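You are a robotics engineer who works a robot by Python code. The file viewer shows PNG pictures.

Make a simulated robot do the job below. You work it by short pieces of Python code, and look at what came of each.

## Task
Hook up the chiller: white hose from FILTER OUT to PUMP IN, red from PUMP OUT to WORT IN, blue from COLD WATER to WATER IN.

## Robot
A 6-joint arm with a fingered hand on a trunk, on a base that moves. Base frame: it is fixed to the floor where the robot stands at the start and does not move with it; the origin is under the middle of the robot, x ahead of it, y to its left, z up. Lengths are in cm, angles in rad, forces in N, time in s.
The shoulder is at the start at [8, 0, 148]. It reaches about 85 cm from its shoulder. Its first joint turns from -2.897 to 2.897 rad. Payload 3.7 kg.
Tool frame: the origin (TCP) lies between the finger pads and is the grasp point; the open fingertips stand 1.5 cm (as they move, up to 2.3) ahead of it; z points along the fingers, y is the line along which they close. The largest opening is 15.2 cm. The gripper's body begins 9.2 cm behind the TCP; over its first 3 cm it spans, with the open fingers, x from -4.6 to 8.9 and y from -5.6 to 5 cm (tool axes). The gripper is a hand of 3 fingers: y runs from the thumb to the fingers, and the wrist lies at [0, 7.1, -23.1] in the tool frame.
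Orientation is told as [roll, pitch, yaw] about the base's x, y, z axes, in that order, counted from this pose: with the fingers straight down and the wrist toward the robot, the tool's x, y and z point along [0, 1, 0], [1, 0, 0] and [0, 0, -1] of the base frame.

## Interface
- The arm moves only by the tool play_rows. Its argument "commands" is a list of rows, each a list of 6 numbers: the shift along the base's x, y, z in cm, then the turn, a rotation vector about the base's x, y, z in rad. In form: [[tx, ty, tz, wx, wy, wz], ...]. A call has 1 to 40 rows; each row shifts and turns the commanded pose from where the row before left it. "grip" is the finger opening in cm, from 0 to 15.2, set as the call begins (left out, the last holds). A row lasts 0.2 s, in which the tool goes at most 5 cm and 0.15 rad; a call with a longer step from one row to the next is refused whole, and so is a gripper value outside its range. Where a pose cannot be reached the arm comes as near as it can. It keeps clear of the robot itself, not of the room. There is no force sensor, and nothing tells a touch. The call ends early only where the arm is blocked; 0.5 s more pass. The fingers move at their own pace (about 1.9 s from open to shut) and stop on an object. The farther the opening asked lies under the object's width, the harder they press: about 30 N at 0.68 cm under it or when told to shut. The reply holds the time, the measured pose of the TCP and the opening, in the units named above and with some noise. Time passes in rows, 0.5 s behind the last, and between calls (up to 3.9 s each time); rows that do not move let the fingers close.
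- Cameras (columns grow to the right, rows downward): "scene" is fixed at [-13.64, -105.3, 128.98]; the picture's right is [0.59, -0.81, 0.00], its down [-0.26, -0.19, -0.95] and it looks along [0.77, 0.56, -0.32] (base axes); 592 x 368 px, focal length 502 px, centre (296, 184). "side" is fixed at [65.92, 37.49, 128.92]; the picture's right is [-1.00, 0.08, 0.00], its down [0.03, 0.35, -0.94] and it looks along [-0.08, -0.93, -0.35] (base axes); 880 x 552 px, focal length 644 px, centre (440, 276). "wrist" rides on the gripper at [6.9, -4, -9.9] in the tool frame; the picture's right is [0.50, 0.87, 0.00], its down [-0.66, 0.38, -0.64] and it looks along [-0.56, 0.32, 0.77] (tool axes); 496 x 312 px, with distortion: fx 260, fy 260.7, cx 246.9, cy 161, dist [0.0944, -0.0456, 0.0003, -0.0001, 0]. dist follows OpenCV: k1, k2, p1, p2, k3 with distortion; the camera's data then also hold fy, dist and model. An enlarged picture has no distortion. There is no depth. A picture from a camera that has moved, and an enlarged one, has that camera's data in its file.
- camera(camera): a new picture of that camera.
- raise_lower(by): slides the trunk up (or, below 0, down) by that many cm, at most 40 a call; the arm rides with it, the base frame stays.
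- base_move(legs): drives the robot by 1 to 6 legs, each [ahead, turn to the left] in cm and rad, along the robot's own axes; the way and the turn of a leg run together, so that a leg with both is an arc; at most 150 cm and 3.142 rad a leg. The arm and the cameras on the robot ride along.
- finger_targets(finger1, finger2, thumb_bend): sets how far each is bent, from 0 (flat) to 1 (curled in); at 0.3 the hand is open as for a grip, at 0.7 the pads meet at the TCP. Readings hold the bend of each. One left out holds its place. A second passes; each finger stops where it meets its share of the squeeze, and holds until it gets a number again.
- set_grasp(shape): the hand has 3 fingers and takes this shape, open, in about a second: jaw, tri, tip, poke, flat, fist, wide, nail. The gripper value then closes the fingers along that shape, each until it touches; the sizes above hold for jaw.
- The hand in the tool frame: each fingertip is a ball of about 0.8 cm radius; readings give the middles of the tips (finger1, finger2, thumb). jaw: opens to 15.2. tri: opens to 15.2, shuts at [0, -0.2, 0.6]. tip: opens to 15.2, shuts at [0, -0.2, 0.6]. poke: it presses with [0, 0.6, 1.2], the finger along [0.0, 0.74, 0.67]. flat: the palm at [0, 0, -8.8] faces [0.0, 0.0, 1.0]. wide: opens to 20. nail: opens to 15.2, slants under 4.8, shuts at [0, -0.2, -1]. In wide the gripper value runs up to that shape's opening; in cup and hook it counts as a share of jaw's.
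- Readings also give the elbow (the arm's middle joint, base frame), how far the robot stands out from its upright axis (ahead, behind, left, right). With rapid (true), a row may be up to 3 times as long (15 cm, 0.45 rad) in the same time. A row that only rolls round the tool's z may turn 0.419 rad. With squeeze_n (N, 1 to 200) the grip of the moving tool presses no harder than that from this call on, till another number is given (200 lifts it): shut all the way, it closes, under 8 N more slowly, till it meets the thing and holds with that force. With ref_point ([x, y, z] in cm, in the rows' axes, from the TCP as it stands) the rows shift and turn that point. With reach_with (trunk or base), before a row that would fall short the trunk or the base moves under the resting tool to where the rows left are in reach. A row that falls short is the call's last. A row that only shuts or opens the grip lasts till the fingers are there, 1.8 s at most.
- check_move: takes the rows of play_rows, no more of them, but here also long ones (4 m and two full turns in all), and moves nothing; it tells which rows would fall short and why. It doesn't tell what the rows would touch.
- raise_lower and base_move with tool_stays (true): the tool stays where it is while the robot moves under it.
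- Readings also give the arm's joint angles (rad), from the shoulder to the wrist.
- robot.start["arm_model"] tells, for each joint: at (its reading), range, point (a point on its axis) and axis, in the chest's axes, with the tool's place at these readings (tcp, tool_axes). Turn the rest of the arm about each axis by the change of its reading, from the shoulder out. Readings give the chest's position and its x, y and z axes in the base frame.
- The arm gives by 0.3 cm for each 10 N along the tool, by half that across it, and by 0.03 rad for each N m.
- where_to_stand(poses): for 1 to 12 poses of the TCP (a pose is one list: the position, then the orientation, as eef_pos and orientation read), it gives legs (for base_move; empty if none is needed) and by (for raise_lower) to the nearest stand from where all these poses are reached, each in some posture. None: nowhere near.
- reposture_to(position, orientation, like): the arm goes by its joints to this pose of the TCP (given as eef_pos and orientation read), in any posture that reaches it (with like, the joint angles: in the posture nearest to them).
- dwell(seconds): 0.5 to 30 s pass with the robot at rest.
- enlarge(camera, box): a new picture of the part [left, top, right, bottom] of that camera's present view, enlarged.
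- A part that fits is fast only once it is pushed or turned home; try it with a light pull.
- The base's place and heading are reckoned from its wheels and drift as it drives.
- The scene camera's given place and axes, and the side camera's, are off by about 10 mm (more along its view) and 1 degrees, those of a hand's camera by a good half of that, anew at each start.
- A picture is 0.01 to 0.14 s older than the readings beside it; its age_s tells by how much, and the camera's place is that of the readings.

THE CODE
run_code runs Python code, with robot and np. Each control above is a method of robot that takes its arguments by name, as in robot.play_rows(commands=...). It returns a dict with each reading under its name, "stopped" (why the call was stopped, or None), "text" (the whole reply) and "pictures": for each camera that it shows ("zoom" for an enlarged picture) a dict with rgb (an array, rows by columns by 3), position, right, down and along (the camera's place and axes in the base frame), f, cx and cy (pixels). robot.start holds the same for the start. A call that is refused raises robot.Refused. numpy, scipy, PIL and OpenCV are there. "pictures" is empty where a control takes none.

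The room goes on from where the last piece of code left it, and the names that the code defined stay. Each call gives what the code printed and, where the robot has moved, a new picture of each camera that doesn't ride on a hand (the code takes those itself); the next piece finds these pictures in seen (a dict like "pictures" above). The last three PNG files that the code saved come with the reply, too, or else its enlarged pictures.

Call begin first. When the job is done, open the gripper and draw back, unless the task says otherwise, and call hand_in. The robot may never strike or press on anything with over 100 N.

Request:
begin()

```text
The code runs in /workdir/runs/start0.
time: 0.0
eef_pos: [27.47, -41.73, 98.75]
orientation: [-0.001, 0.0, 0.0]
gripper_width: 15.21
shape: jaw
bend: [0.3, 0.3, 0.3]
fingertips: [[7.29, 4.18, 0.63], [-7.28, 4.2, 0.69], [0.04, -8.43, 0.59]]
joint angles: [1.005, 0.635, 0.0, 1.04, -0.642, -2.007, -1.185]
elbow: [20.47, -19.89, 122.42]
trunk travel left (down, up): [-84.0, 0.0]
robot x, y, heading: [0.06, 0.27, 0.0]
stands out: [40.4, 26.8, 30.4, 50.3]
chest position: [-0.04, -0.06, 147.95]
chest axes: [[1.0, 0.0, 0.0], [0.0, 1.0, 0.0001], [0.0, -0.0001, 1.0]]
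at 0 s; pictures: scene, side
```

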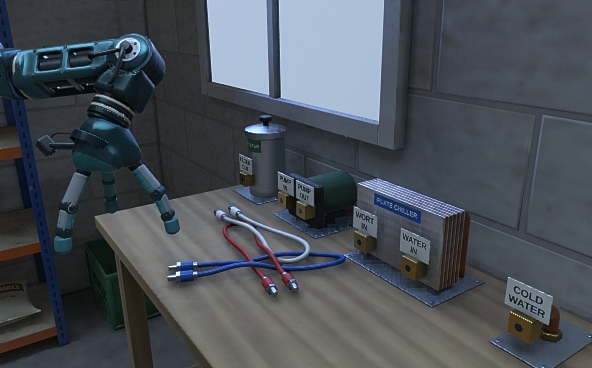

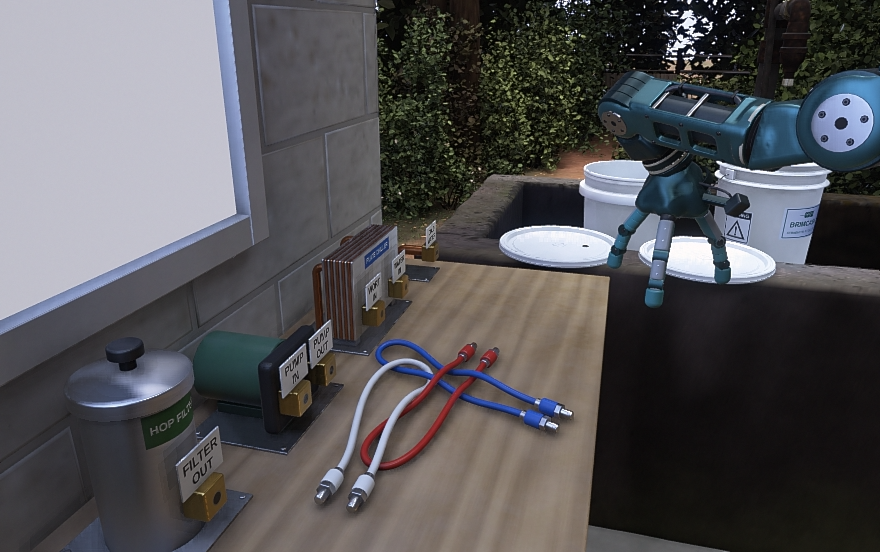

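```python
import json
print({k:v for k,v in robot.start.items() if k not in ('pictures','text')})
from PIL import Image
def sv(p,name,scale=1):
    im=Image.fromarray(np.asarray(p['rgb']).astype(np.uint8))
    if scale!=1: im=im.resize((int(im.width*scale),int(im.height*scale)),Image.LANCZOS)
    im.save(name)
r=robot.enlarge(camera='side',box=[300,320,600,520]); sv(r['pictures']['zoom'],'a.png')
print({k:v for k,v in r['pictures']['zoom'].items() if k!='rgb'}, r['pictures']['zoom']['rgb'].shape)
r=robot.enlarge(camera='scene',box=[150,180,370,320]); sv(r['pictures']['zoom'],'b.png')
r=robot.camera(camera='wrist'); sv(r['pictures']['wrist'],'c.png',2)
print({k:v for k,v in r['pictures']['wrist'].items() if k!='rgb'})
```

```text
{'stopped': None, 'time': 0.0, 'eef_pos': [27.47, -41.73, 98.75], 'orientation': [-0.001, 0.0, 0.0], 'gripper_width': 15.21, 'shape': 'jaw', 'bend': [0.3, 0.3, 0.3], 'fingertips': [[7.29, 4.18, 0.63], [-7.28, 4.2, 0.69], [0.04, -8.43, 0.59]], 'joint angles': [1.005, 0.635, 0.0, 1.04, -0.642, -2.007, -1.185], 'elbow': [20.47, -19.89, 122.42], 'trunk travel left (down, up)': [-84.0, 0.0], 'robot x, y, heading': [0.06, 0.27, 0.0], 'stands out': [40.4, 26.8, 30.4, 50.3], 'chest position': [-0.04, -0.06, 147.95], 'chest axes': [[1.0, 0.0, 0.0], [0.0, 1.0, 0.0001], [0.0, -0.0001, 1.0]], 'arm_model': {'at': [1.00514, 0.63513, 0.0, 1.04022, -0.64211, -2.00695, -1.18473], 'range': [[-2.86234, 2.86234], [-1.15192, 2.16421], [0.0, 0.0], [0.03491, 2.56563], [-2.86234, 2.86234], [-2.00713, 0.95993], [-3.00197, 3.00197]], 'point': [[8.0, 0.02, 9.83], [8.0, 0.02, 0.01], [11.25, -5.11, -8.24], [20.36, -19.46, -25.39], [25.02, -26.8, -28.0], [34.51, -41.74, -26.14], [30.01, -41.74, -31.51]], 'axis': [[0.0, -0.0001, -1.0], [-0.8443, -0.5359, 0.0001], [0.0, 0.0, 0.0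], [-0.8443, -0.5359, 0.0001], [0.533, -0.8397, 0.1043], [-0.7096, -0.3764, 0.5957], [-0.6429, -0.0002, -0.766]], 'slides': [False, False, False, False, False, False, False], 'tcp': [27.43, -41.75, -49.2], 'tool_axes': [[0.0, 1.0, -0.0003], [1.0, 0.0, -0.0001], [-0.0001, -0.0003, -1.0]]}}
{'position': array([ 65.92,  37.49, 128.92]), 'right': array([-0.9967,  0.0816,  0.    ]), 'down': array([ 0.0289,  0.3528, -0.9352]), 'along': array([-0.0764, -0.9321, -0.354 ]), 'f': 1778.9, 'cx': 412.4, 'cy': -121.4, 'age_s': 0.09} (552, 880, 3)
{'position': array([ 23.39, -34.92, 108.76]), 'right': array([ 8.663e-01,  4.994e-01, -3.000e-04]), 'down': array([ 0.382 , -0.6625,  0.6443]), 'along': array([ 0.3216, -0.5583, -0.7648]), 'f': 260.0, 'cx': 246.9, 'cy': 161.0, 'fy': 260.7, 'dist': array([ 0.0944, -0.0456,  0.0003, -0.0001,  0.    ]), 'model': 'radial', 'age_s': 0.017}
at 0 s; pictures: a.png, b.png, c.png
```

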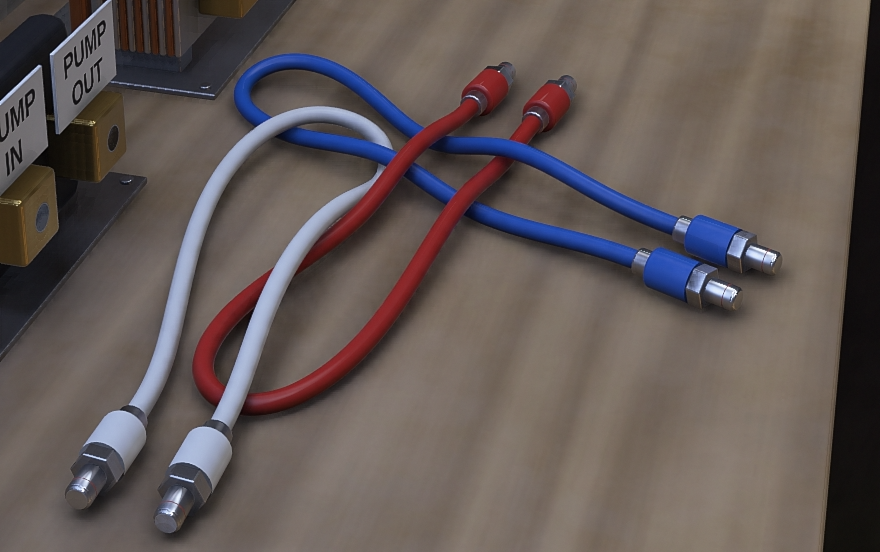

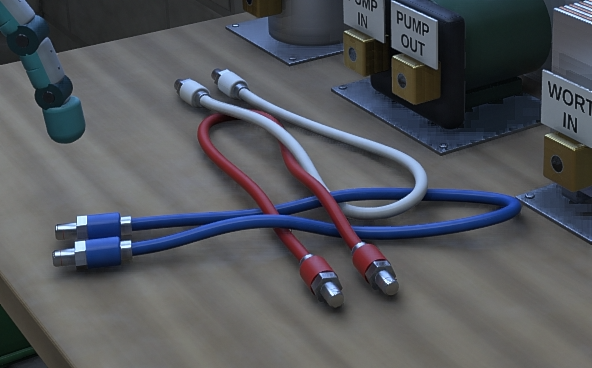

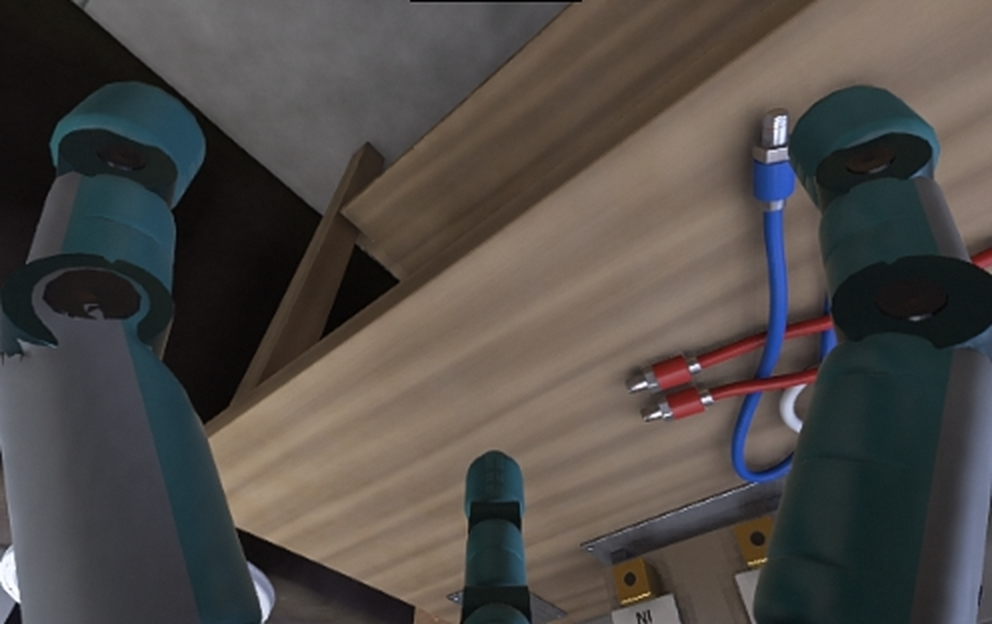

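```python
import cv2
def ray(p,u,v):
    if 'dist' in p and p.get('dist') is not None:
        K=np.array([[p['f'],0,p['cx']],[0,p.get('fy',p['f']),p['cy']],[0,0,1]])
        x,y=cv2.undistortPoints(np.array([[[u,v]]],float),K,np.array(p['dist'],float))[0,0]
    else:
        x=(u-p['cx'])/p['f']; y=(v-p['cy'])/p.get('fy',p['f'])
    d=np.array(p['along'])+x*np.array(p['right'])+y*np.array(p['down'])
    return np.array(p['position'],float), d/np.linalg.norm(d)
def tri(*obs):
    A=np.zeros((3,3));b=np.zeros(3);rs=[]
    for p,u,v in obs:
        o,d=ray(p,u,v);M=np.eye(3)-np.outer(d,d);A+=M;b+=M@o;rs.append((o,M))
    X=np.linalg.solve(A,b)
    return X,[round(float(np.linalg.norm(M@(X-o))),2) for o,M in rs]
def onz(p,u,v,z):
    o,d=ray(p,u,v);return o+d*(z-o[2])/d[2]
def proj(p,X):
    X=np.array(X,float)-np.array(p['position']);c=np.array([X@p['right'],X@p['down'],X@p['along']])
    if 'dist' in p and p.get('dist') is not None:
        K=np.array([[p['f'],0,p['cx']],[0,p.get('fy',p['f']),p['cy']],[0,0,1]])
        return cv2.projectPoints(c[None],np.zeros(3),np.zeros(3),K,np.array(p['dist'],float))[0][0,0]
    return np.array([p['cx']+p['f']*c[0]/c[2],p['cy']+p.get('fy',p['f'])*c[1]/c[2]])
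def zoom(cam,box,name=None,scale=1):
    p=robot.enlarge(camera=cam,box=[float(b) for b in box])['pictures']['zoom']
    if name: sv(p,name,scale)
    return p
z1=zoom('scene',[225,140,345,235],'a.png',1.5)
z2=zoom('scene',[340,200,580,360],'b.png',1.5)
z3=zoom('side',[160,320,360,530],'c.png',1.5)
print(z1['rgb'].shape,z2['rgb'].shape,z3['rgb'].shape)
```

```text
(368, 592, 3) (368, 592, 3) (552, 880, 3)
at 0 s; pictures: a.png, b.png, c.png
```

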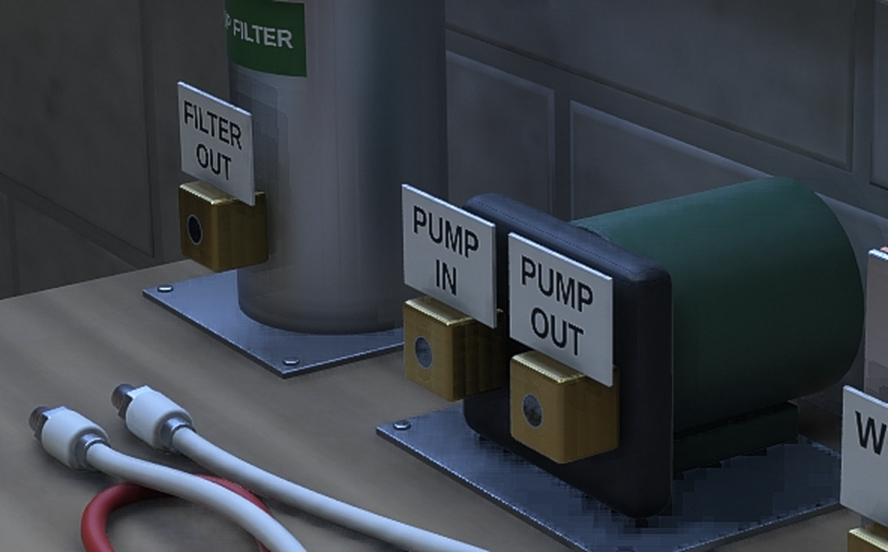

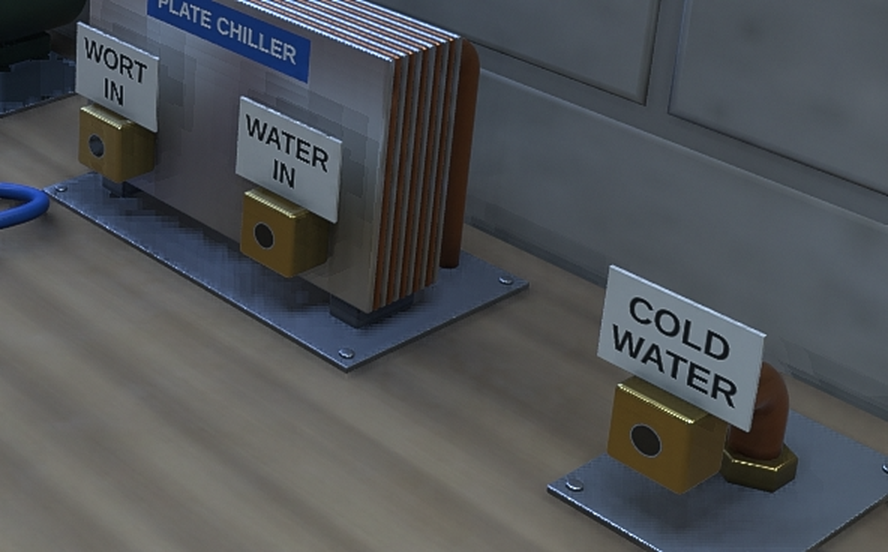

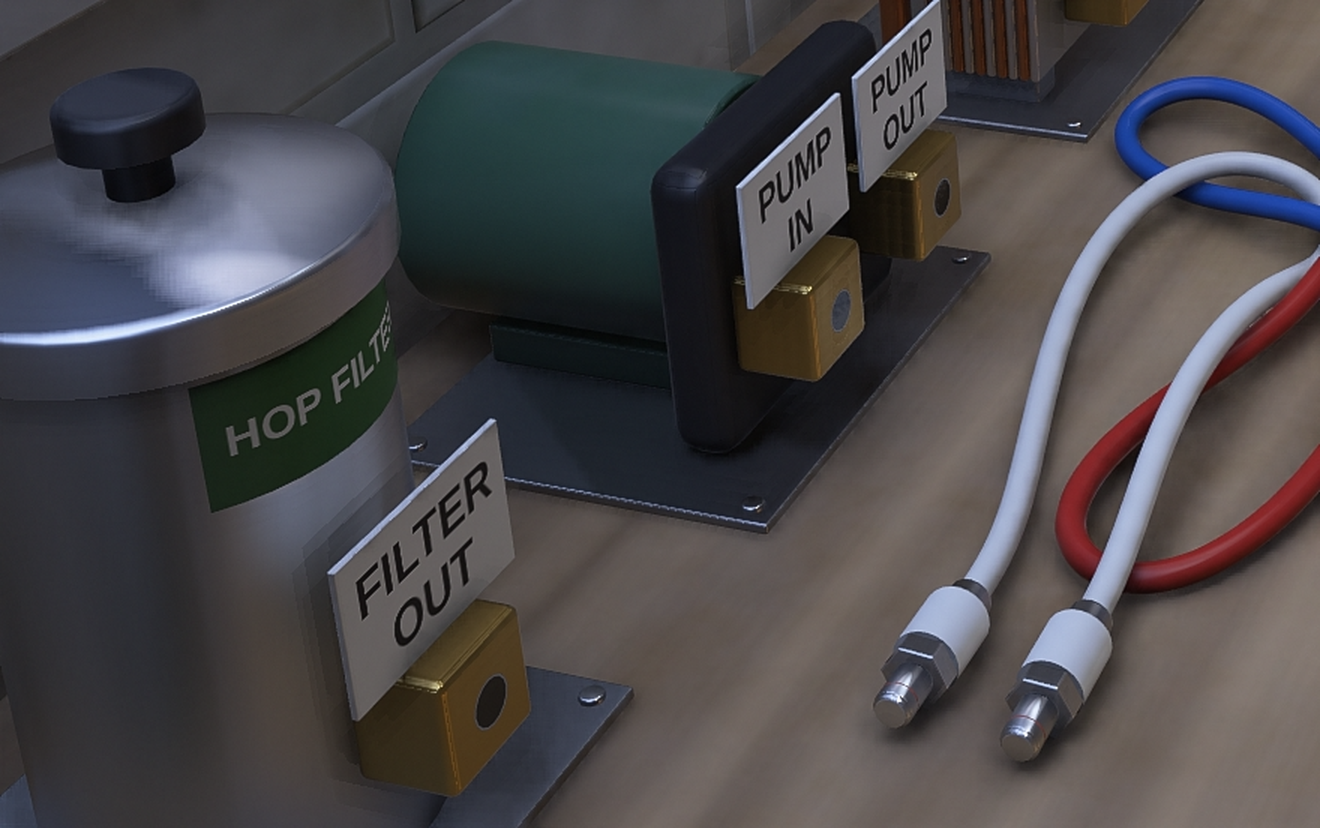

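```python
z4=zoom('side',[340,215,460,340],'a.png',1.5)
S=robot.camera(camera='scene')['pictures']['scene'];D=robot.camera(camera='side')['pictures']['side']
s=1.5
def q(p,u,v,s=1.5): return (p,(u+.5)/s-.5,(v+.5)/s-.5)
print('filter',tri(q(z1,194,230),q(z3,490,701)))
print('pin',tri(q(z1,423,351),q(z3,841,310)))
print('pout',tri(q(z1,532,410),q(z3,942,197)))
print('plate corner pump',tri(q(z1,377,430),q(z3,767,527)))
print('plate corner filt',tri(q(z1,283,375),q(z3,633,688)))
print('white tip1',tri(q(z1,119,396),q(z3,893,710)))
print('white tip2',tri(q(z1,37,419),q(z3,1021,745)))
print('blue',tri((S,168,267),(D,559,427)),tri((S,168,277),(D,573,414)))
```

```text
filter (array([ 83.77401562, -15.93329521,  86.10428718]), [0.22, 0.22])
pin (array([ 77.27198059, -34.49010727,  85.86725035]), [0.38, 0.38])
pout (array([ 74.65098178, -41.98264285,  85.74100414]), [0.42, 0.42])
plate corner pump (array([ 79.41709896, -30.27461826,  80.6717663 ]), [0.3, 0.3])
plate corner filt (array([ 82.05244647, -22.71375732,  80.82084668]), [0.22, 0.22])
white tip1 (array([ 74.33429669, -19.88212295,  81.71279748]), [0.03, 0.03])
white tip2 (array([ 70.74764563, -18.40828523,  81.47244846]), [0.04, 0.04])
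blue (array([ 44.5905374 , -31.58042185,  81.26792673]), [0.34, 0.34]) (array([ 41.94193769, -34.61272796,  81.15792531]), [0.29, 0.29])
at 0 s; pictures: a.png
```

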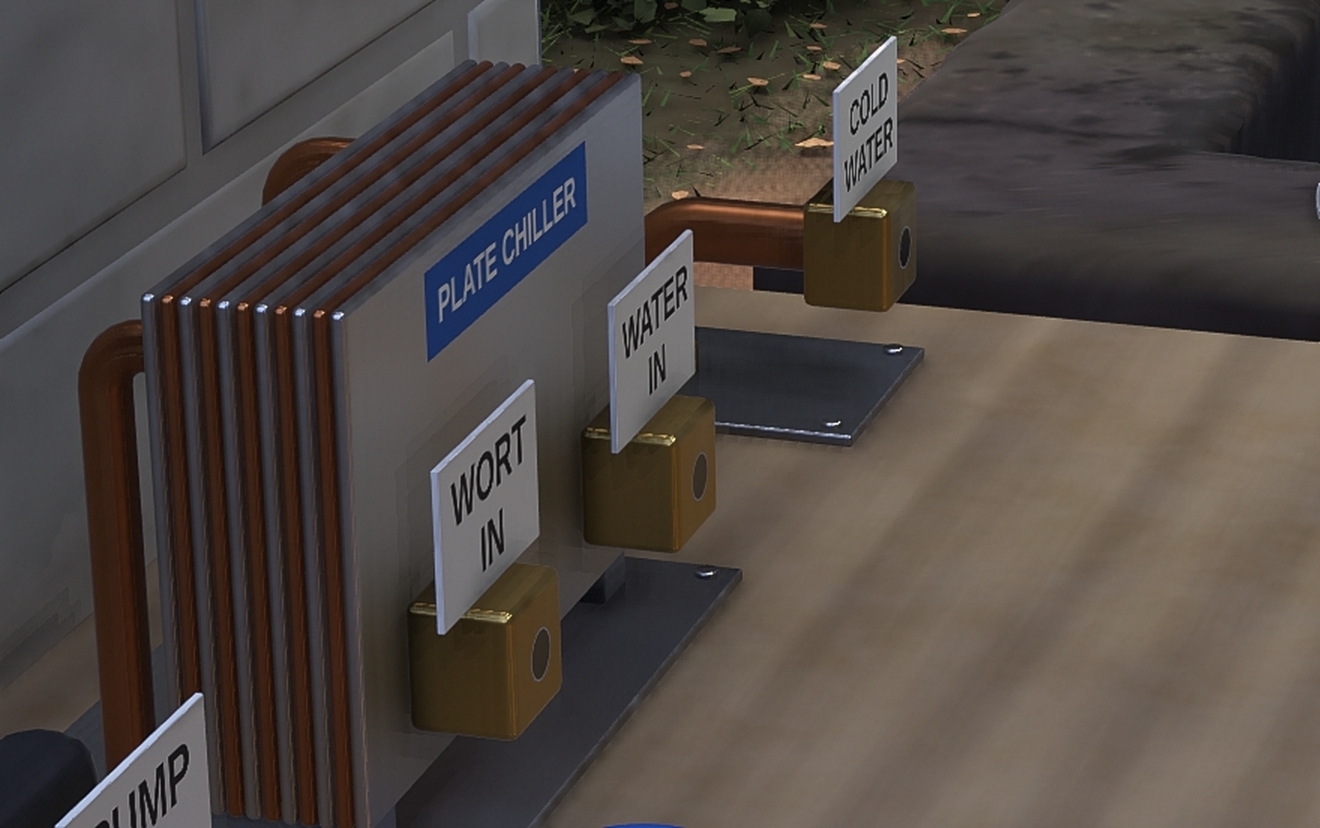

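```python
print('wort',tri(q(z2,96,146),q(z4,541,653)))
print('water',tri(q(z2,263,235),q(z4,700,476)))
print('cold',tri(q(z2,646,440),q(z4,905,247)))
print('chiller plate',tri(q(z2,347,368),q(z4,741,570)))
print('cold plate',tri(q(z2,548,489),q(z4,850,438)))
for uv in [(609,277),(589,525),(440,261)]: print('edge side',onz(D,*uv,80.3))
for uv in [(95,217),(230,187),(210,367)]: print('edge scene',onz(S,*uv,80.3))
print('red',tri((S,273,294),(D,496,349)),tri((S,296,290),(D,474,344)))
```

```text
wort (array([ 67.83129907, -61.33301995,  85.46985555]), [0.53, 0.53])
water (array([ 63.48499098, -73.65628175,  85.32056694]), [0.63, 0.63])
cold (array([ 56.20128515, -94.31710935,  85.05551154]), [0.76, 0.76])
chiller plate (array([ 62.20123436, -79.20614198,  80.06302676]), [0.62, 0.62])
cold plate (array([ 58.24579735, -90.34617302,  79.84667544]), [0.64, 0.64])
edge side [ 19.72688056 -87.00467522  80.3       ]
edge side [ 45.82394679 -15.31844073  80.3       ]
edge side [  54.64100014 -100.11747451   80.3       ]
edge scene [52.33912752  6.04017782 80.3       ]
edge scene [89.99910183 -5.51161175 80.3       ]
edge scene [ 28.41608931 -59.19158516  80.3       ]
red (array([ 49.1609742 , -54.6218259 ,  80.92935758]), [0.17, 0.17]) (array([ 52.56971943, -57.1380034 ,  80.85247839]), [0.04, 0.04])
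at 0 s; pictures: none, as the robot has not moved
```

```python
Z6=[0,0,0,0,0,0]
def show(r,keys=('eef_pos','orientation','gripper_width','bend','fingertips','stopped')):
    print({k:r.get(k) for k in keys})
for shp in ['jaw','tip','nail']:
    r=robot.set_grasp(shape=shp); print(shp)
    for g in [6,4,2.5,1.2,0]:
        r=robot.play_rows(commands=[Z6],grip=g); show(r,('gripper_width','bend','fingertips'))
        if g==2.5: zoom('side',[590,150,790,330],f'{shp}.png')
print(r['text'])
```

```text
jaw
{'gripper_width': 5.87, 'bend': [0.55, 0.55, 0.54], 'fingertips': [[3.22, 1.87, 0.6], [-3.21, 1.94, 0.55], [-0.02, -3.92, 0.67]]}
{'gripper_width': 3.72, 'bend': [0.6, 0.6, 0.6], 'fingertips': [[2.27, 1.34, 0.54], [-2.29, 1.34, 0.62], [0.03, -2.81, 0.56]]}
{'gripper_width': 2.53, 'bend': [0.7, 0.7, 0.64], 'fingertips': [[1.02, 0.63, 0.24], [-1.01, 0.58, 0.15], [0.03, -1.48, 0.29]]}
{'gripper_width': 1.24, 'bend': [0.71, 0.71, 0.67], 'fingertips': [[0.72, 0.42, 0.3], [-0.69, 0.39, 0.36], [0.03, -1.02, 0.29]]}
{'gripper_width': 0.0, 'bend': [0.7, 0.7, 0.7], 'fingertips': [[0.62, 0.45, 0.66], [-0.61, 0.37, 0.68], [0.03, -0.7, 0.75]]}
tip
{'gripper_width': 5.71, 'bend': [0.56, 0.56, 0.55], 'fingertips': [[3.16, 1.75, 0.65], [-3.05, 1.8, 0.6], [-0.02, -3.78, 0.52]]}
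{'gripper_width': 4.03, 'bend': [0.6, 0.6, 0.59], 'fingertips': [[2.44, 1.4, 0.51], [-2.38, 1.41, 0.56], [0.07, -2.8, 0.57]]}
{'gripper_width': 2.55, 'bend': [0.67, 0.67, 0.63], 'fingertips': [[1.39, 0.75, 0.4], [-1.37, 0.79, 0.35], [-0.01, -1.82, 0.52]]}
{'gripper_width': 1.24, 'bend': [0.71, 0.71, 0.67], 'fingertips': [[0.74, 0.39, 0.3], [-0.74, 0.43, 0.3], [-0.05, -1.0, 0.44]]}
{'gripper_width': 0.01, 'bend': [0.71, 0.71, 0.7], 'fingertips': [[0.57, 0.3, 0.73], [-0.48, 0.32, 0.71], [-0.02, -0.58, 0.63]]}
nail
{'gripper_width': 5.9, 'bend': [0.59, 0.59, 0.48], 'fingertips': [[2.9, 1.71, -0.31], [-2.93, 1.7, -0.27], [0.01, -3.55, -0.09]]}
{'gripper_width': 3.98, 'bend': [0.65, 0.65, 0.51], 'fingertips': [[2.42, 1.35, -1.0], [-2.4, 1.37, -1.0], [-0.01, -2.76, -0.93]]}
{'gripper_width': 2.19, 'bend': [0.72, 0.72, 0.56], 'fingertips': [[1.4, 0.76, -1.22], [-1.34, 0.76, -1.17], [0.03, -1.76, -1.19]]}
{'gripper_width': 1.02, 'bend': [0.75, 0.75, 0.94], 'fingertips': [[0.89, 0.54, -1.19], [-0.91, 0.43, -1.2], [0.09, -1.19, -1.12]]}
{'gripper_width': 0.0, 'bend': [0.76, 0.75, 0.9], 'fingertips': [[0.6, 0.28, -1.11], [-0.6, 0.34, -0.92], [-0.03, -0.63, -1.11]]}
time: 22.9
eef_pos: [27.47, -41.73, 98.75]
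orientation: [-0.001, 0.0, 0.0]
gripper_width: 0.0
shape: nail
bend: [0.76, 0.75, 0.9]
fingertips: [[0.6, 0.28, -1.11], [-0.6, 0.34, -0.92], [-0.03, -0.63, -1.11]]
joint angles: [1.005, 0.635, 0.0, 1.04, -0.642, -2.007, -1.185]
elbow: [20.47, -19.89, 122.42]
joints allow a turn about the tool's z of: [0.0, -1.745]
trunk travel left (down, up): [-84.0, 0.0]
robot x, y, heading: [0.06, 0.27, 0.0]
stands out: [40.4, 26.8, 30.4, 47.9]
chest position: [-0.04, -0.06, 147.95]
chest axes: [[1.0, 0.0, 0.0], [0.0, 1.0, 0.0001], [0.0, -0.0001, 1.0]]
at 23 s; pictures: scene, side, jaw.png, tip.png, nail.png
```

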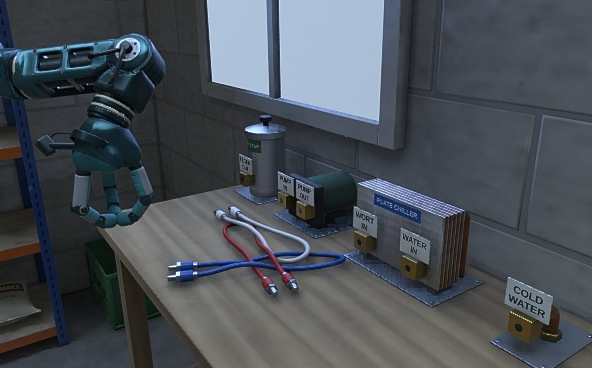

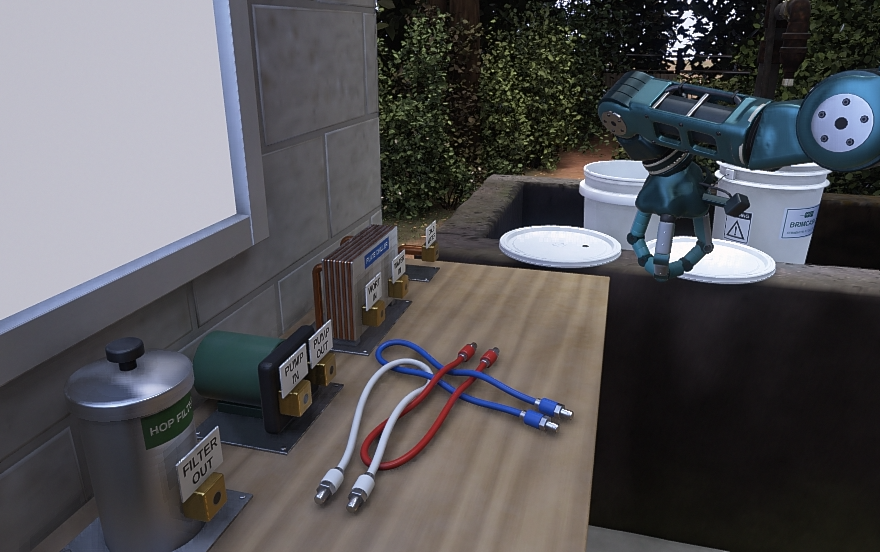

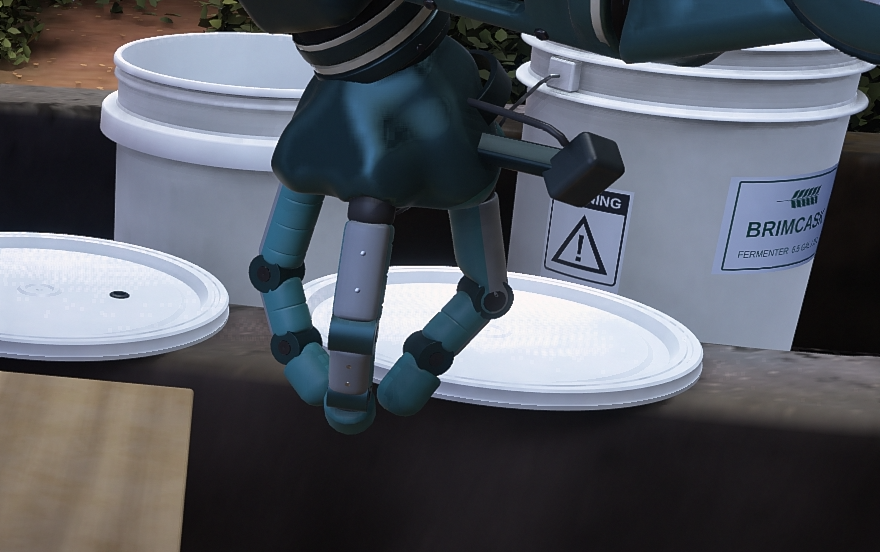

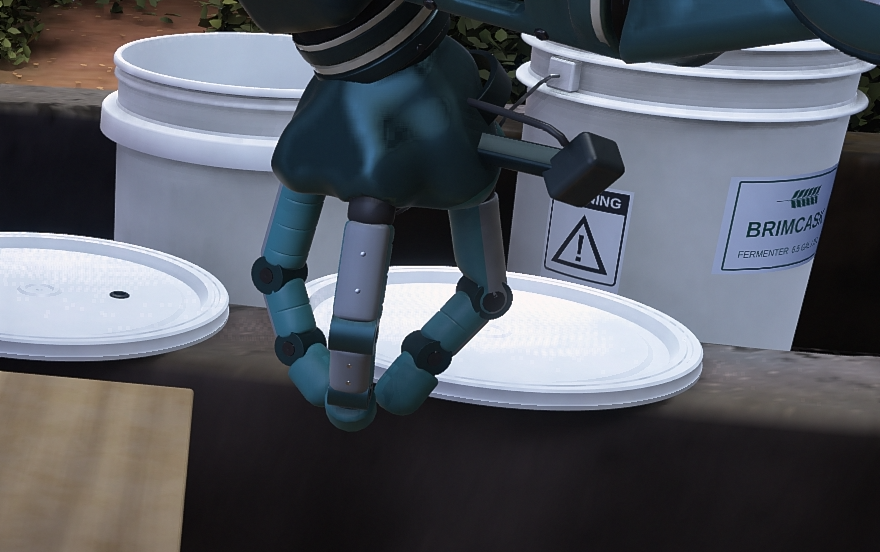

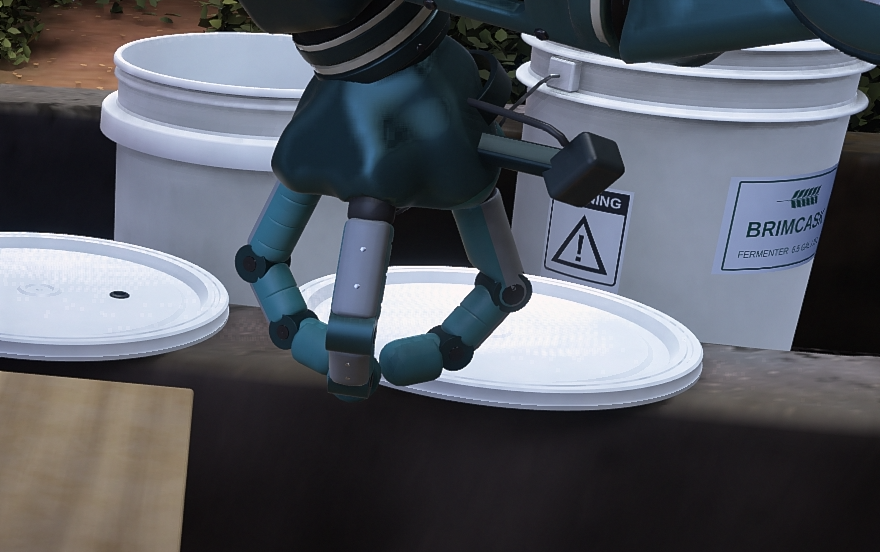

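```python
robot.set_grasp(shape='jaw')
ims=[]
for g in [5,4.5,4,3.5,3,2.5,2,1.5]:
    r=robot.play_rows(commands=[Z6]*3,grip=g); print(g,end=' ');show(r,('gripper_width','bend','fingertips'))
    if g in (4,3,2.5,1.5): ims.append(robot.camera(camera='wrist')['pictures']['wrist']['rgb'])
Image.fromarray(np.vstack([np.hstack(ims[:2]),np.hstack(ims[2:])])).save('a.png')
ims=[]
for ft in [(0.6,0.6,0.5),(0.65,0.65,0.5),(0.7,0.7,0.5),(0.7,0.7,0.6)]:
    r=robot.finger_targets(finger1=ft[0],finger2=ft[1],thumb_bend=ft[2]); print(ft,end=' ');show(r,('gripper_width','bend','fingertips'))
    ims.append(robot.camera(camera='wrist')['pictures']['wrist']['rgb'])
Image.fromarray(np.vstack([np.hstack(ims[:2]),np.hstack(ims[2:])])).save('b.png')
```

```text
5 {'gripper_width': 5.02, 'bend': [0.57, 0.57, 0.56], 'fingertips': [[2.78, 1.64, 0.61], [-2.79, 1.57, 0.55], [-0.01, -3.44, 0.59]]}
4.5 {'gripper_width': 4.43, 'bend': [0.58, 0.59, 0.58], 'fingertips': [[2.67, 1.43, 0.67], [-2.6, 1.47, 0.63], [-0.02, -3.13, 0.58]]}
4 {'gripper_width': 3.94, 'bend': [0.6, 0.6, 0.6], 'fingertips': [[2.37, 1.37, 0.62], [-2.38, 1.42, 0.57], [0.06, -2.79, 0.6]]}
3.5 {'gripper_width': 3.5, 'bend': [0.61, 0.61, 0.61], 'fingertips': [[2.19, 1.29, 0.53], [-2.23, 1.23, 0.68], [-0.04, -2.59, 0.63]]}
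3 {'gripper_width': 3.04, 'bend': [0.62, 0.62, 0.62], 'fingertips': [[2.0, 1.3, 0.6], [-2.0, 1.23, 0.56], [-0.02, -2.31, 0.6]]}
2.5 {'gripper_width': 2.51, 'bend': [0.64, 0.64, 0.63], 'fingertips': [[1.69, 0.96, 0.63], [-1.71, 1.04, 0.65], [-0.06, -2.01, 0.65]]}
2 {'gripper_width': 2.04, 'bend': [0.65, 0.65, 0.64], 'fingertips': [[1.59, 0.91, 0.52], [-1.65, 0.87, 0.54], [-0.02, -1.93, 0.58]]}
1.5 {'gripper_width': 1.43, 'bend': [0.66, 0.66, 0.66], 'fingertips': [[1.26, 0.83, 0.59], [-1.3, 0.8, 0.59], [0.01, -1.54, 0.58]]}
(0.6, 0.6, 0.5) {'gripper_width': 4.87, 'bend': [0.6, 0.6, 0.51], 'fingertips': [[2.34, 1.25, 0.61], [-2.27, 1.23, 0.62], [-0.05, -4.58, 0.64]]}
(0.65, 0.65, 0.5) {'gripper_width': 4.17, 'bend': [0.65, 0.65, 0.5], 'fingertips': [[1.46, 0.92, 0.55], [-1.49, 0.94, 0.56], [-0.05, -4.58, 0.64]]}
(0.7, 0.7, 0.5) {'gripper_width': 3.59, 'bend': [0.7, 0.7, 0.5], 'fingertips': [[0.85, 0.41, 0.59], [-0.84, 0.4, 0.55], [-0.05, -4.58, 0.64]]}
(0.7, 0.7, 0.6) {'gripper_width': 1.79, 'bend': [0.7, 0.7, 0.6], 'fingertips': [[0.85, 0.41, 0.59], [-0.84, 0.4, 0.55], [0.09, -2.7, 0.59]]}
at 37 s; pictures: scene, side, a.png, b.png
```

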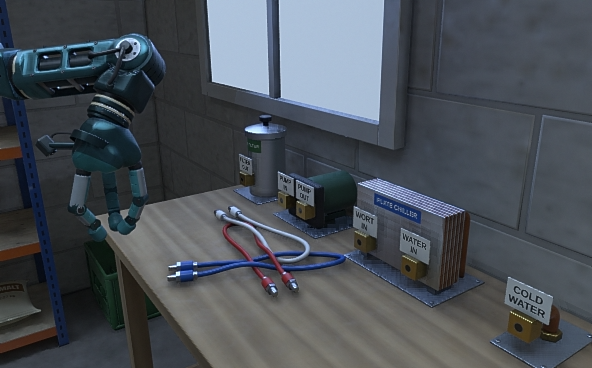

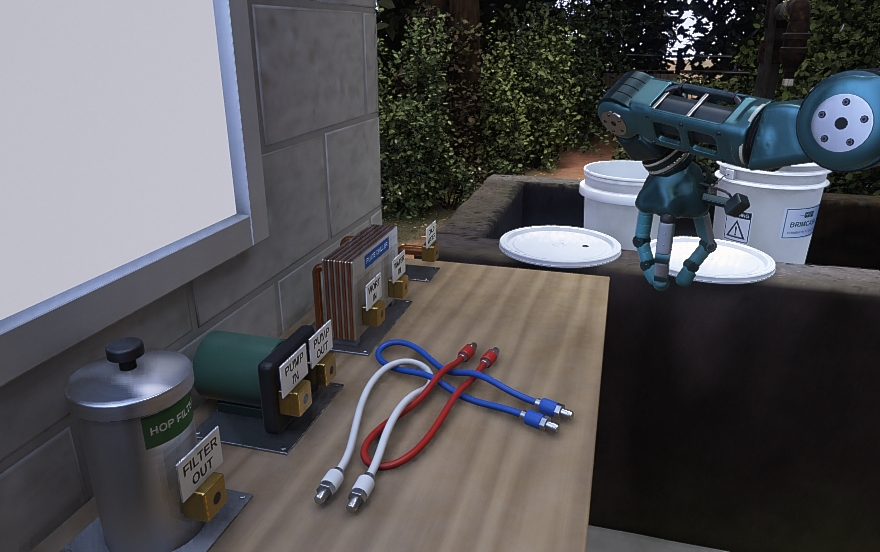

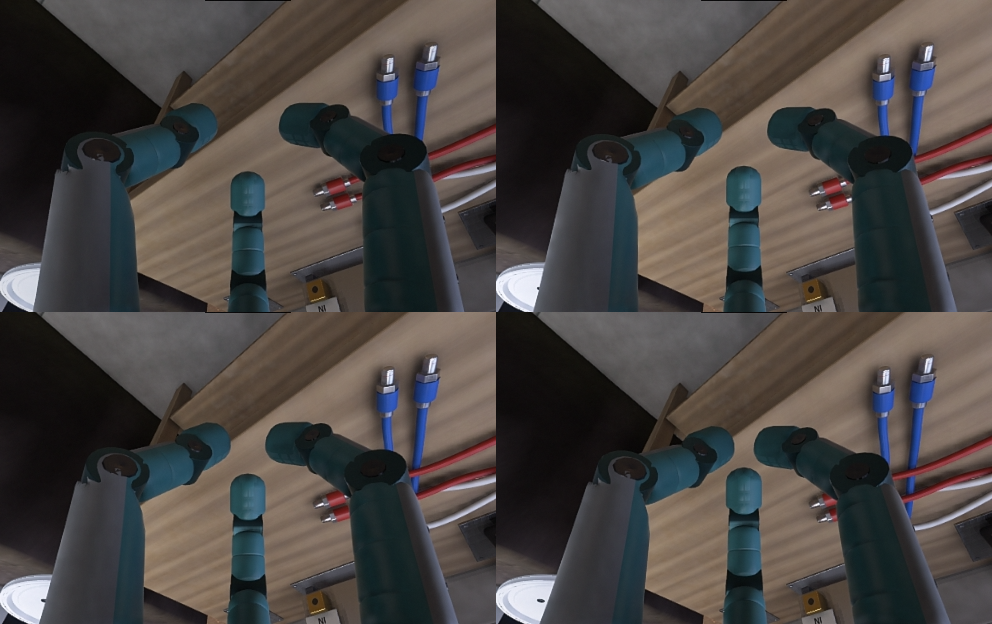

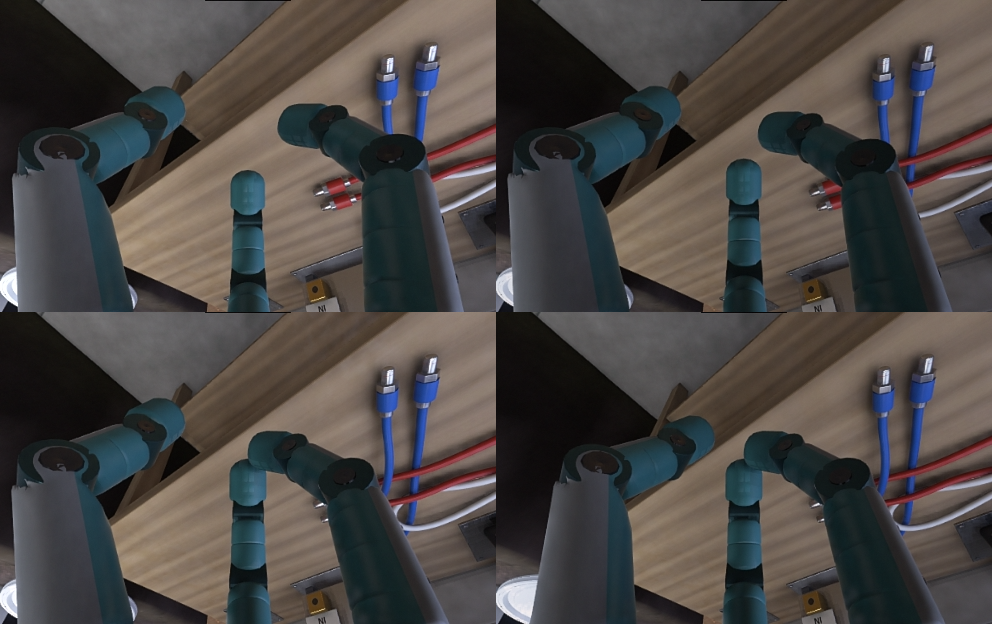

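```python
from scipy.spatial.transform import Rotation as Rot
from scipy.optimize import least_squares
AM=robot.start['arm_model']
AT=np.array(AM['at']);RG=np.array(AM['range']);PT=np.array(AM['point']);AX=np.array(AM['axis'])
TCP0=np.array(AM['tcp']);TA0=np.array(AM['tool_axes']).T
R0=np.array([[0,1,0],[1,0,0],[0,0,-1.]]).T
J=[0,1,3,4,5,6]
def rodr(a,th):
    a=a/np.linalg.norm(a);K=np.array([[0,-a[2],a[1]],[a[2],0,-a[0]],[-a[1],a[0],0]])
    return np.eye(3)+np.sin(th)*K+(1-np.cos(th))*K@K
def fk(q,pts=False):
    R=np.eye(3);t=np.zeros(3);P=[];A=[]
    for j in J:
        P.append(R@PT[j]+t);A.append(R@AX[j])
        Rj=rodr(AX[j],q[j]-AT[j]);tj=PT[j]-Rj@PT[j]
        t=R@tj+t;R=R@Rj
    if pts: return R@TCP0+t,R@TA0,np.array(P),np.array(A)
    return R@TCP0+t,R@TA0
def o2R(o): return Rot.from_euler('xyz',o).as_matrix()@R0
def R2o(R): return Rot.from_matrix(R@R0.T).as_euler('xyz')
def ik1(p,R,q0,it=60):
    q=np.array(q0,float)
    for i in range(it):
        pp,RR,P,A=fk(q,True)
        e=np.r_[(p-pp)/30,Rot.from_matrix(R@RR.T).as_rotvec()]
        if np.linalg.norm(e)<1e-4: return q,True
        Jm=np.vstack([np.cross(A,pp-P).T/30,A.T])
        dq=np.linalg.solve(Jm.T@Jm+1e-4*np.eye(6),Jm.T@e)
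        m=np.abs(dq).max()
        if m>0.4:dq*=0.4/m
        q[J]+=dq
        q=np.clip(q,RG[:,0],RG[:,1])
    return q,False
def toch(p,R,ch):
    # ch=(x,y,heading,z)
    Rc=rodr(np.array([0,0,1.]),ch[2]);return Rc.T@(np.array(p)-np.array([ch[0],ch[1],ch[3]])),Rc.T@R
rng=np.random.default_rng(0)
def ikall(p,R,ch,n=20):
    p,R=toch(p,R,ch);S=[]
    for i in range(n):
        q0=RG[:,0]+(RG[:,1]-RG[:,0])*rng.random(7);q0[0]=-np.arctan2(p[1],p[0]-8)
        q,ok=ik1(p,R,q0)
        if ok and not any(np.abs(q-s).max()<0.05 for s in S):S.append(q)
    return S
def margin(q): return min(min(q[j]-RG[j,0],RG[j,1]-q[j]) for j in J)
UP=np.array([0,0,1.])
def Rgr(az,tilt,flip=False):
    # plug points along azimuth az; tool leans back by tilt. camera behind the plug unless flip
    a=np.array([np.cos(az),np.sin(az),0])
    z=-UP*np.cos(tilt)+a*np.sin(tilt); x=-(a*np.cos(tilt)+UP*np.sin(tilt))
    if flip:x=-x
    return np.array([x,np.cross(z,x),z]).T
np.set_printoptions(precision=2,suppress=True,linewidth=160)
AZ=np.radians(-19.4);nn=np.array([np.cos(AZ),np.sin(AZ),0]);tt=np.cross(UP,nn)
def B(n,t,z):return nn*n+tt*t+UP*z
import time;t0=time.time()
for flip in (False,True):
  print('flip',flip)
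  for cz in (148,130):
    ch=(*B(12,-10,0)[:2],AZ,cz)
    for name,p,az in [('filt',B(82,13,85.5),0),('pin',B(82,-7,85.5),0),('white',B(73,2,81),90),('red',B(66,-32,81),-90),('blue',B(54,-18,81),160)]:
        S_=ikall(p,Rgr(AZ+np.radians(az),np.radians(30),flip),ch,10)
        print(cz,name,[(s[J],round(margin(s),2)) for s in S_])
print(time.time()-t0)
```

```text
flip False
148 filt []
148 pin []
148 white []
148 red []
148 blue []
130 filt []
130 pin [(array([-0.2 ,  0.72,  0.94, -0.8 , -1.38, -1.14]), np.float64(0.63))]
130 white [(array([-0.01,  0.5 ,  1.17, -2.66,  0.96,  0.07]), np.float64(0.0))]
130 red []
130 blue []
flip True
148 filt []
148 pin []
148 white []
148 red []
148 blue []
130 filt [(array([-0.31,  0.79,  0.8 ,  0.64, -0.99,  1.49]), np.float64(0.77))]
130 pin [(array([ 0.08,  0.68,  1.01,  0.77, -1.32,  1.24]), np.float64(0.68))]
130 white []
130 red [(array([ 0.26,  0.32,  1.47, -0.25, -0.98,  2.73]), np.float64(0.27))]
130 blue []
4.989278316497803
at 37 s; pictures: none, as the robot has not moved
```

```python
RGsave=RG.copy()
def scan(d,h,tilt,flip):
    out=[]
    for az in range(-180,180,20):
        p=np.array([8+d,0,-h]);R=Rgr(np.radians(az),np.radians(tilt),flip)
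        best=None
        for q0 in ([0,.6,0,1.1,0,-1,2],[0,.6,0,1.1,0,-1,-2],[0,.6,0,1.1,0,-1.5,0],[0,.6,0,1.1,1,-.6,2],[0,.6,0,1.1,-1,-.6,-2],[0,.6,0,1.1,2,.5,0],[0,.6,0,1.1,-2,.5,0]):
            q,ok=ik1(p,R,q0,30)
            if ok:
                sc=margin(q)+(1 if q[5]<0 else 0)
                if best is None or sc>best[0]:best=(sc,q)
        out.append('   -    ' if best is None else '%s%.1f/%+.1f'%('' if best[1][5]<0 else '*',margin(best[1]),best[1][6]))
    print(d,h,tilt,int(flip),' '.join(out))
print(list(range(-180,180,20)))
t0=time.time()
for flip in (False,True):
  for tilt in (25,):
    for d in (35,50,65):
        for h in (30,45):
            scan(d,h,tilt,flip)
print(time.time()-t0)
```

```text
[-180, -160, -140, -120, -100, -80, -60, -40, -20, 0, 20, 40, 60, 80, 100, 120, 140, 160]
35 30 25 0    -        -        -        -        -        -        -        -        -        -        -        -     0.0/-2.6 0.0/-2.8 0.0/-3.0    -        -        -    
35 45 25 0    -        -        -        -        -        -        -        -        -     0.2/-1.5 0.3/-1.8 0.3/-2.2 0.4/-2.6    -     0.1/+2.9 0.3/+2.7 0.1/+2.5    -    
50 30 25 0    -        -        -        -        -        -        -        -        -     0.0/-1.8 0.2/-2.0 0.3/-2.3 0.3/-2.6 0.2/-2.8    -     0.1/+2.9 0.1/+2.6 0.0/+2.2
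50 45 25 0    -        -        -        -        -        -        -        -     0.1/-1.1 0.4/-1.4 0.6/-1.8 0.8/-2.1 0.4/-2.6    -     0.1/+2.9 0.5/+2.5 0.5/+2.2    -    
65 30 25 0    -        -        -        -        -        -        -        -     0.3/-1.0 0.4/-1.5 0.5/-1.8 0.7/-2.2 0.5/-2.5 0.0/-3.0    -        -        -        -    
65 45 25 0    -        -        -        -        -        -        -        -        -     0.3/-1.0 0.7/-1.5 0.8/-2.0 0.4/-2.6    -        -        -        -        -    
35 30 25 1    -        -        -        -     0.0/+3.0 0.0/+2.8 0.0/+2.6    -        -        -        -        -        -        -        -        -        -        -    
35 45 25 1    -        -     0.1/-2.5 0.3/-2.7 0.1/-2.9    -     0.4/+2.6 0.3/+2.2 0.3/+1.8 0.2/+1.5    -        -        -        -        -        -        -        -    
50 30 25 1    -     0.0/-2.2 0.1/-2.6 0.1/-2.9    -     0.2/+2.8 0.3/+2.6 0.3/+2.3 0.2/+2.0 0.0/+1.8    -        -        -        -        -        -        -        -    
50 45 25 1    -        -     0.5/-2.2 0.5/-2.5 0.1/-2.9    -     0.4/+2.6 0.8/+2.1 0.6/+1.8 0.4/+1.4 0.1/+1.1    -        -        -        -        -        -        -    
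65 30 25 1    -        -        -        -        -     0.0/+3.0 0.5/+2.5 0.7/+2.2 0.5/+1.8 0.4/+1.5 0.3/+1.0    -        -        -        -        -        -        -    
65 45 25 1    -        -        -        -        -        -     0.4/+2.6 0.8/+2.0 0.7/+1.5 0.2/+1.0    -        -        -        -        -        -        -        -    
16.799943208694458
at 37 s; pictures: none, as the robot has not moved
```

```python
r=robot.finger_targets(finger1=0.69,finger2=0.69,thumb_bend=0.69);show(r)
h1=zoom('side',[610,190,740,300],'a.png')
h2=zoom('scene',[55,150,160,240],'b.png',1.5)
h3=zoom('side',[505,385,595,445],'c.png')
```

```text
{'eef_pos': [27.47, -41.73, 98.75], 'orientation': [-0.001, 0.0, 0.0], 'gripper_width': 0.26, 'bend': [0.69, 0.69, 0.69], 'fingertips': [[0.85, 0.5, 0.67], [-0.87, 0.47, 0.6], [-0.04, -0.97, 0.53]], 'stopped': None}
at 38 s; pictures: scene, side, a.png, b.png, c.png
```

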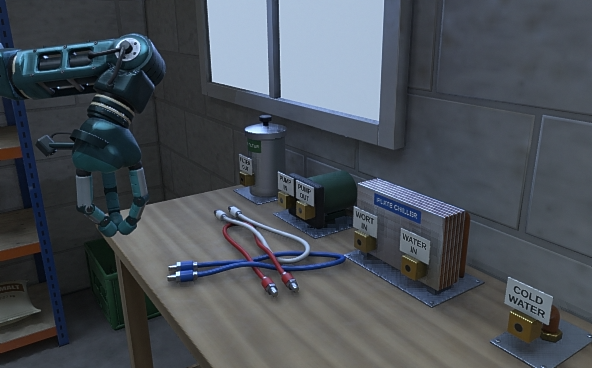

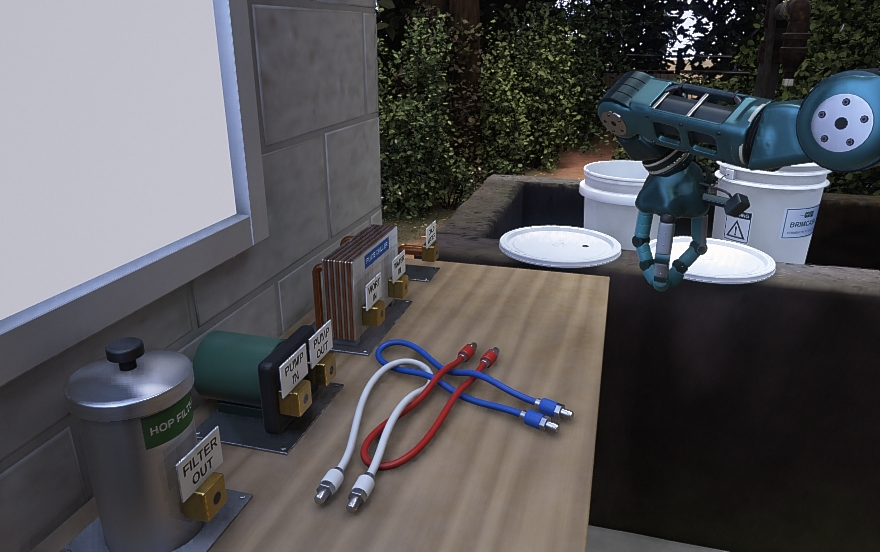

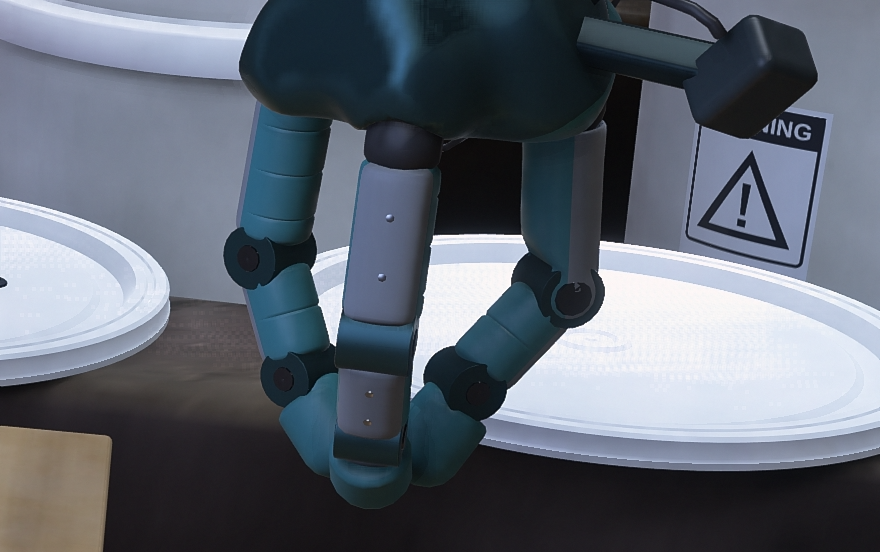

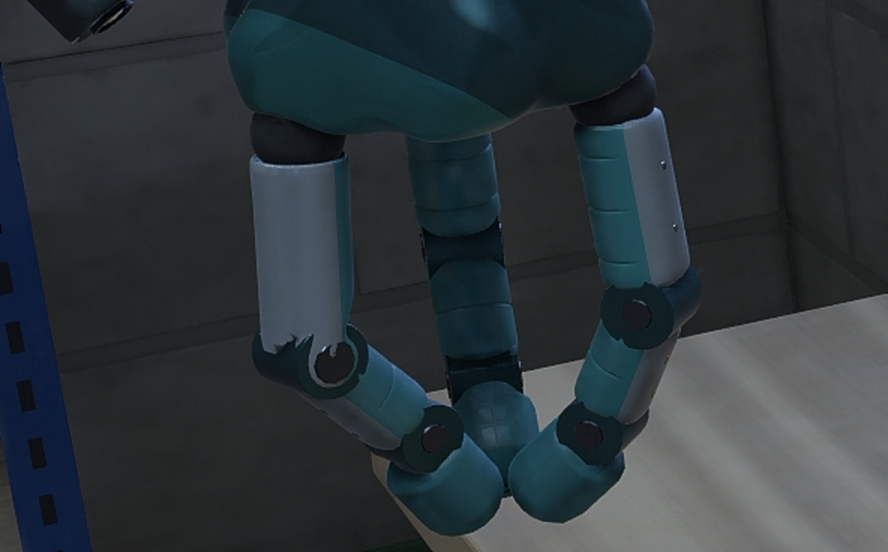

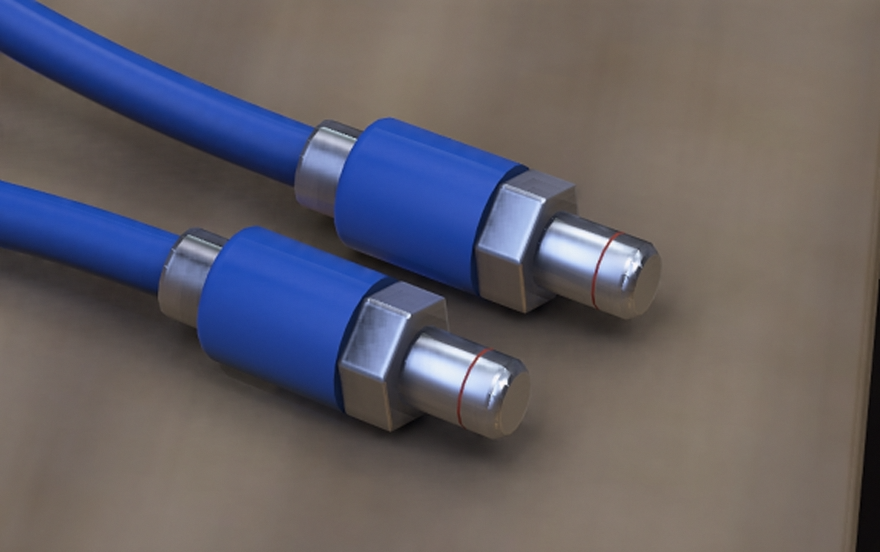

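```python
def onplane(p,u,v,p0,nv):
    o,d=ray(p,u,v);return o+d*((np.array(p0)-o)@nv)/(d@nv)
Y=np.array([0,1.,0]);T=np.array([27.47,-41.73,98.75])
for nm,uv,off in [('mid',(572,300),1.0),('dist',(476,394),.9),('base',(565,120),0),('tipbottom',(430,487),0),('tipheel',(486,430),0),('midouter',(604,290),0.8)]:
    print(nm,onplane(h1,*uv,T+Y*off,Y)-T)
for nm,uv,off in [('mid',(333,361),-1.0),('dist',(434,438),-.9),('base',(298,135),0),('tipbottom',(455,537),0),('tipheel',(386,482),0),('tipinner',(503,487),0)]:
    print(nm,onplane(h2,*q(h2,*uv)[1:],T+Y*off,Y)-T)
# plug
for nm,uv in [('tip',(513,403)),('ring',(480,388)),('nutfront',(412,362)),('nutback',(372,345)),('sleeveback',(232,293)),('ferback',(180,276))]:
    print(nm,onz(h3,*uv,81.3))
d_=np.linalg.norm(onz(h3,300,320,81.3)-h3['position']);print('px/cm',h3['f']/d_/0.93)
```

```text
mid [-2.8   1.    3.11]
dist [-0.58  0.9   0.49]
base [-2.39  0.    7.77]
tipbottom [-0.1   0.   -2.52]
tipheel [-1.45  0.   -0.9 ]
midouter [-3.75  0.8   3.3 ]
mid [-4.72 -1.    4.35]
dist [-2.37 -0.9   1.61]
base [-4.22  0.    9.49]
tipbottom [-1.6   0.   -1.51]
tipheel [-3.22  0.    0.53]
tipinner [-0.12 -0.   -0.7 ]
tip [ 45.08 -31.45  81.3 ]
ring [ 45.45 -31.85  81.3 ]
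nutfront [ 46.25 -32.56  81.3 ]
nutback [ 46.71 -33.02  81.3 ]
sleeveback [ 48.42 -34.48  81.3 ]
ferback [ 49.07 -34.98  81.3 ]
px/cm 72.77927177496596
at 38 s; pictures: none, as the robot has not moved
```

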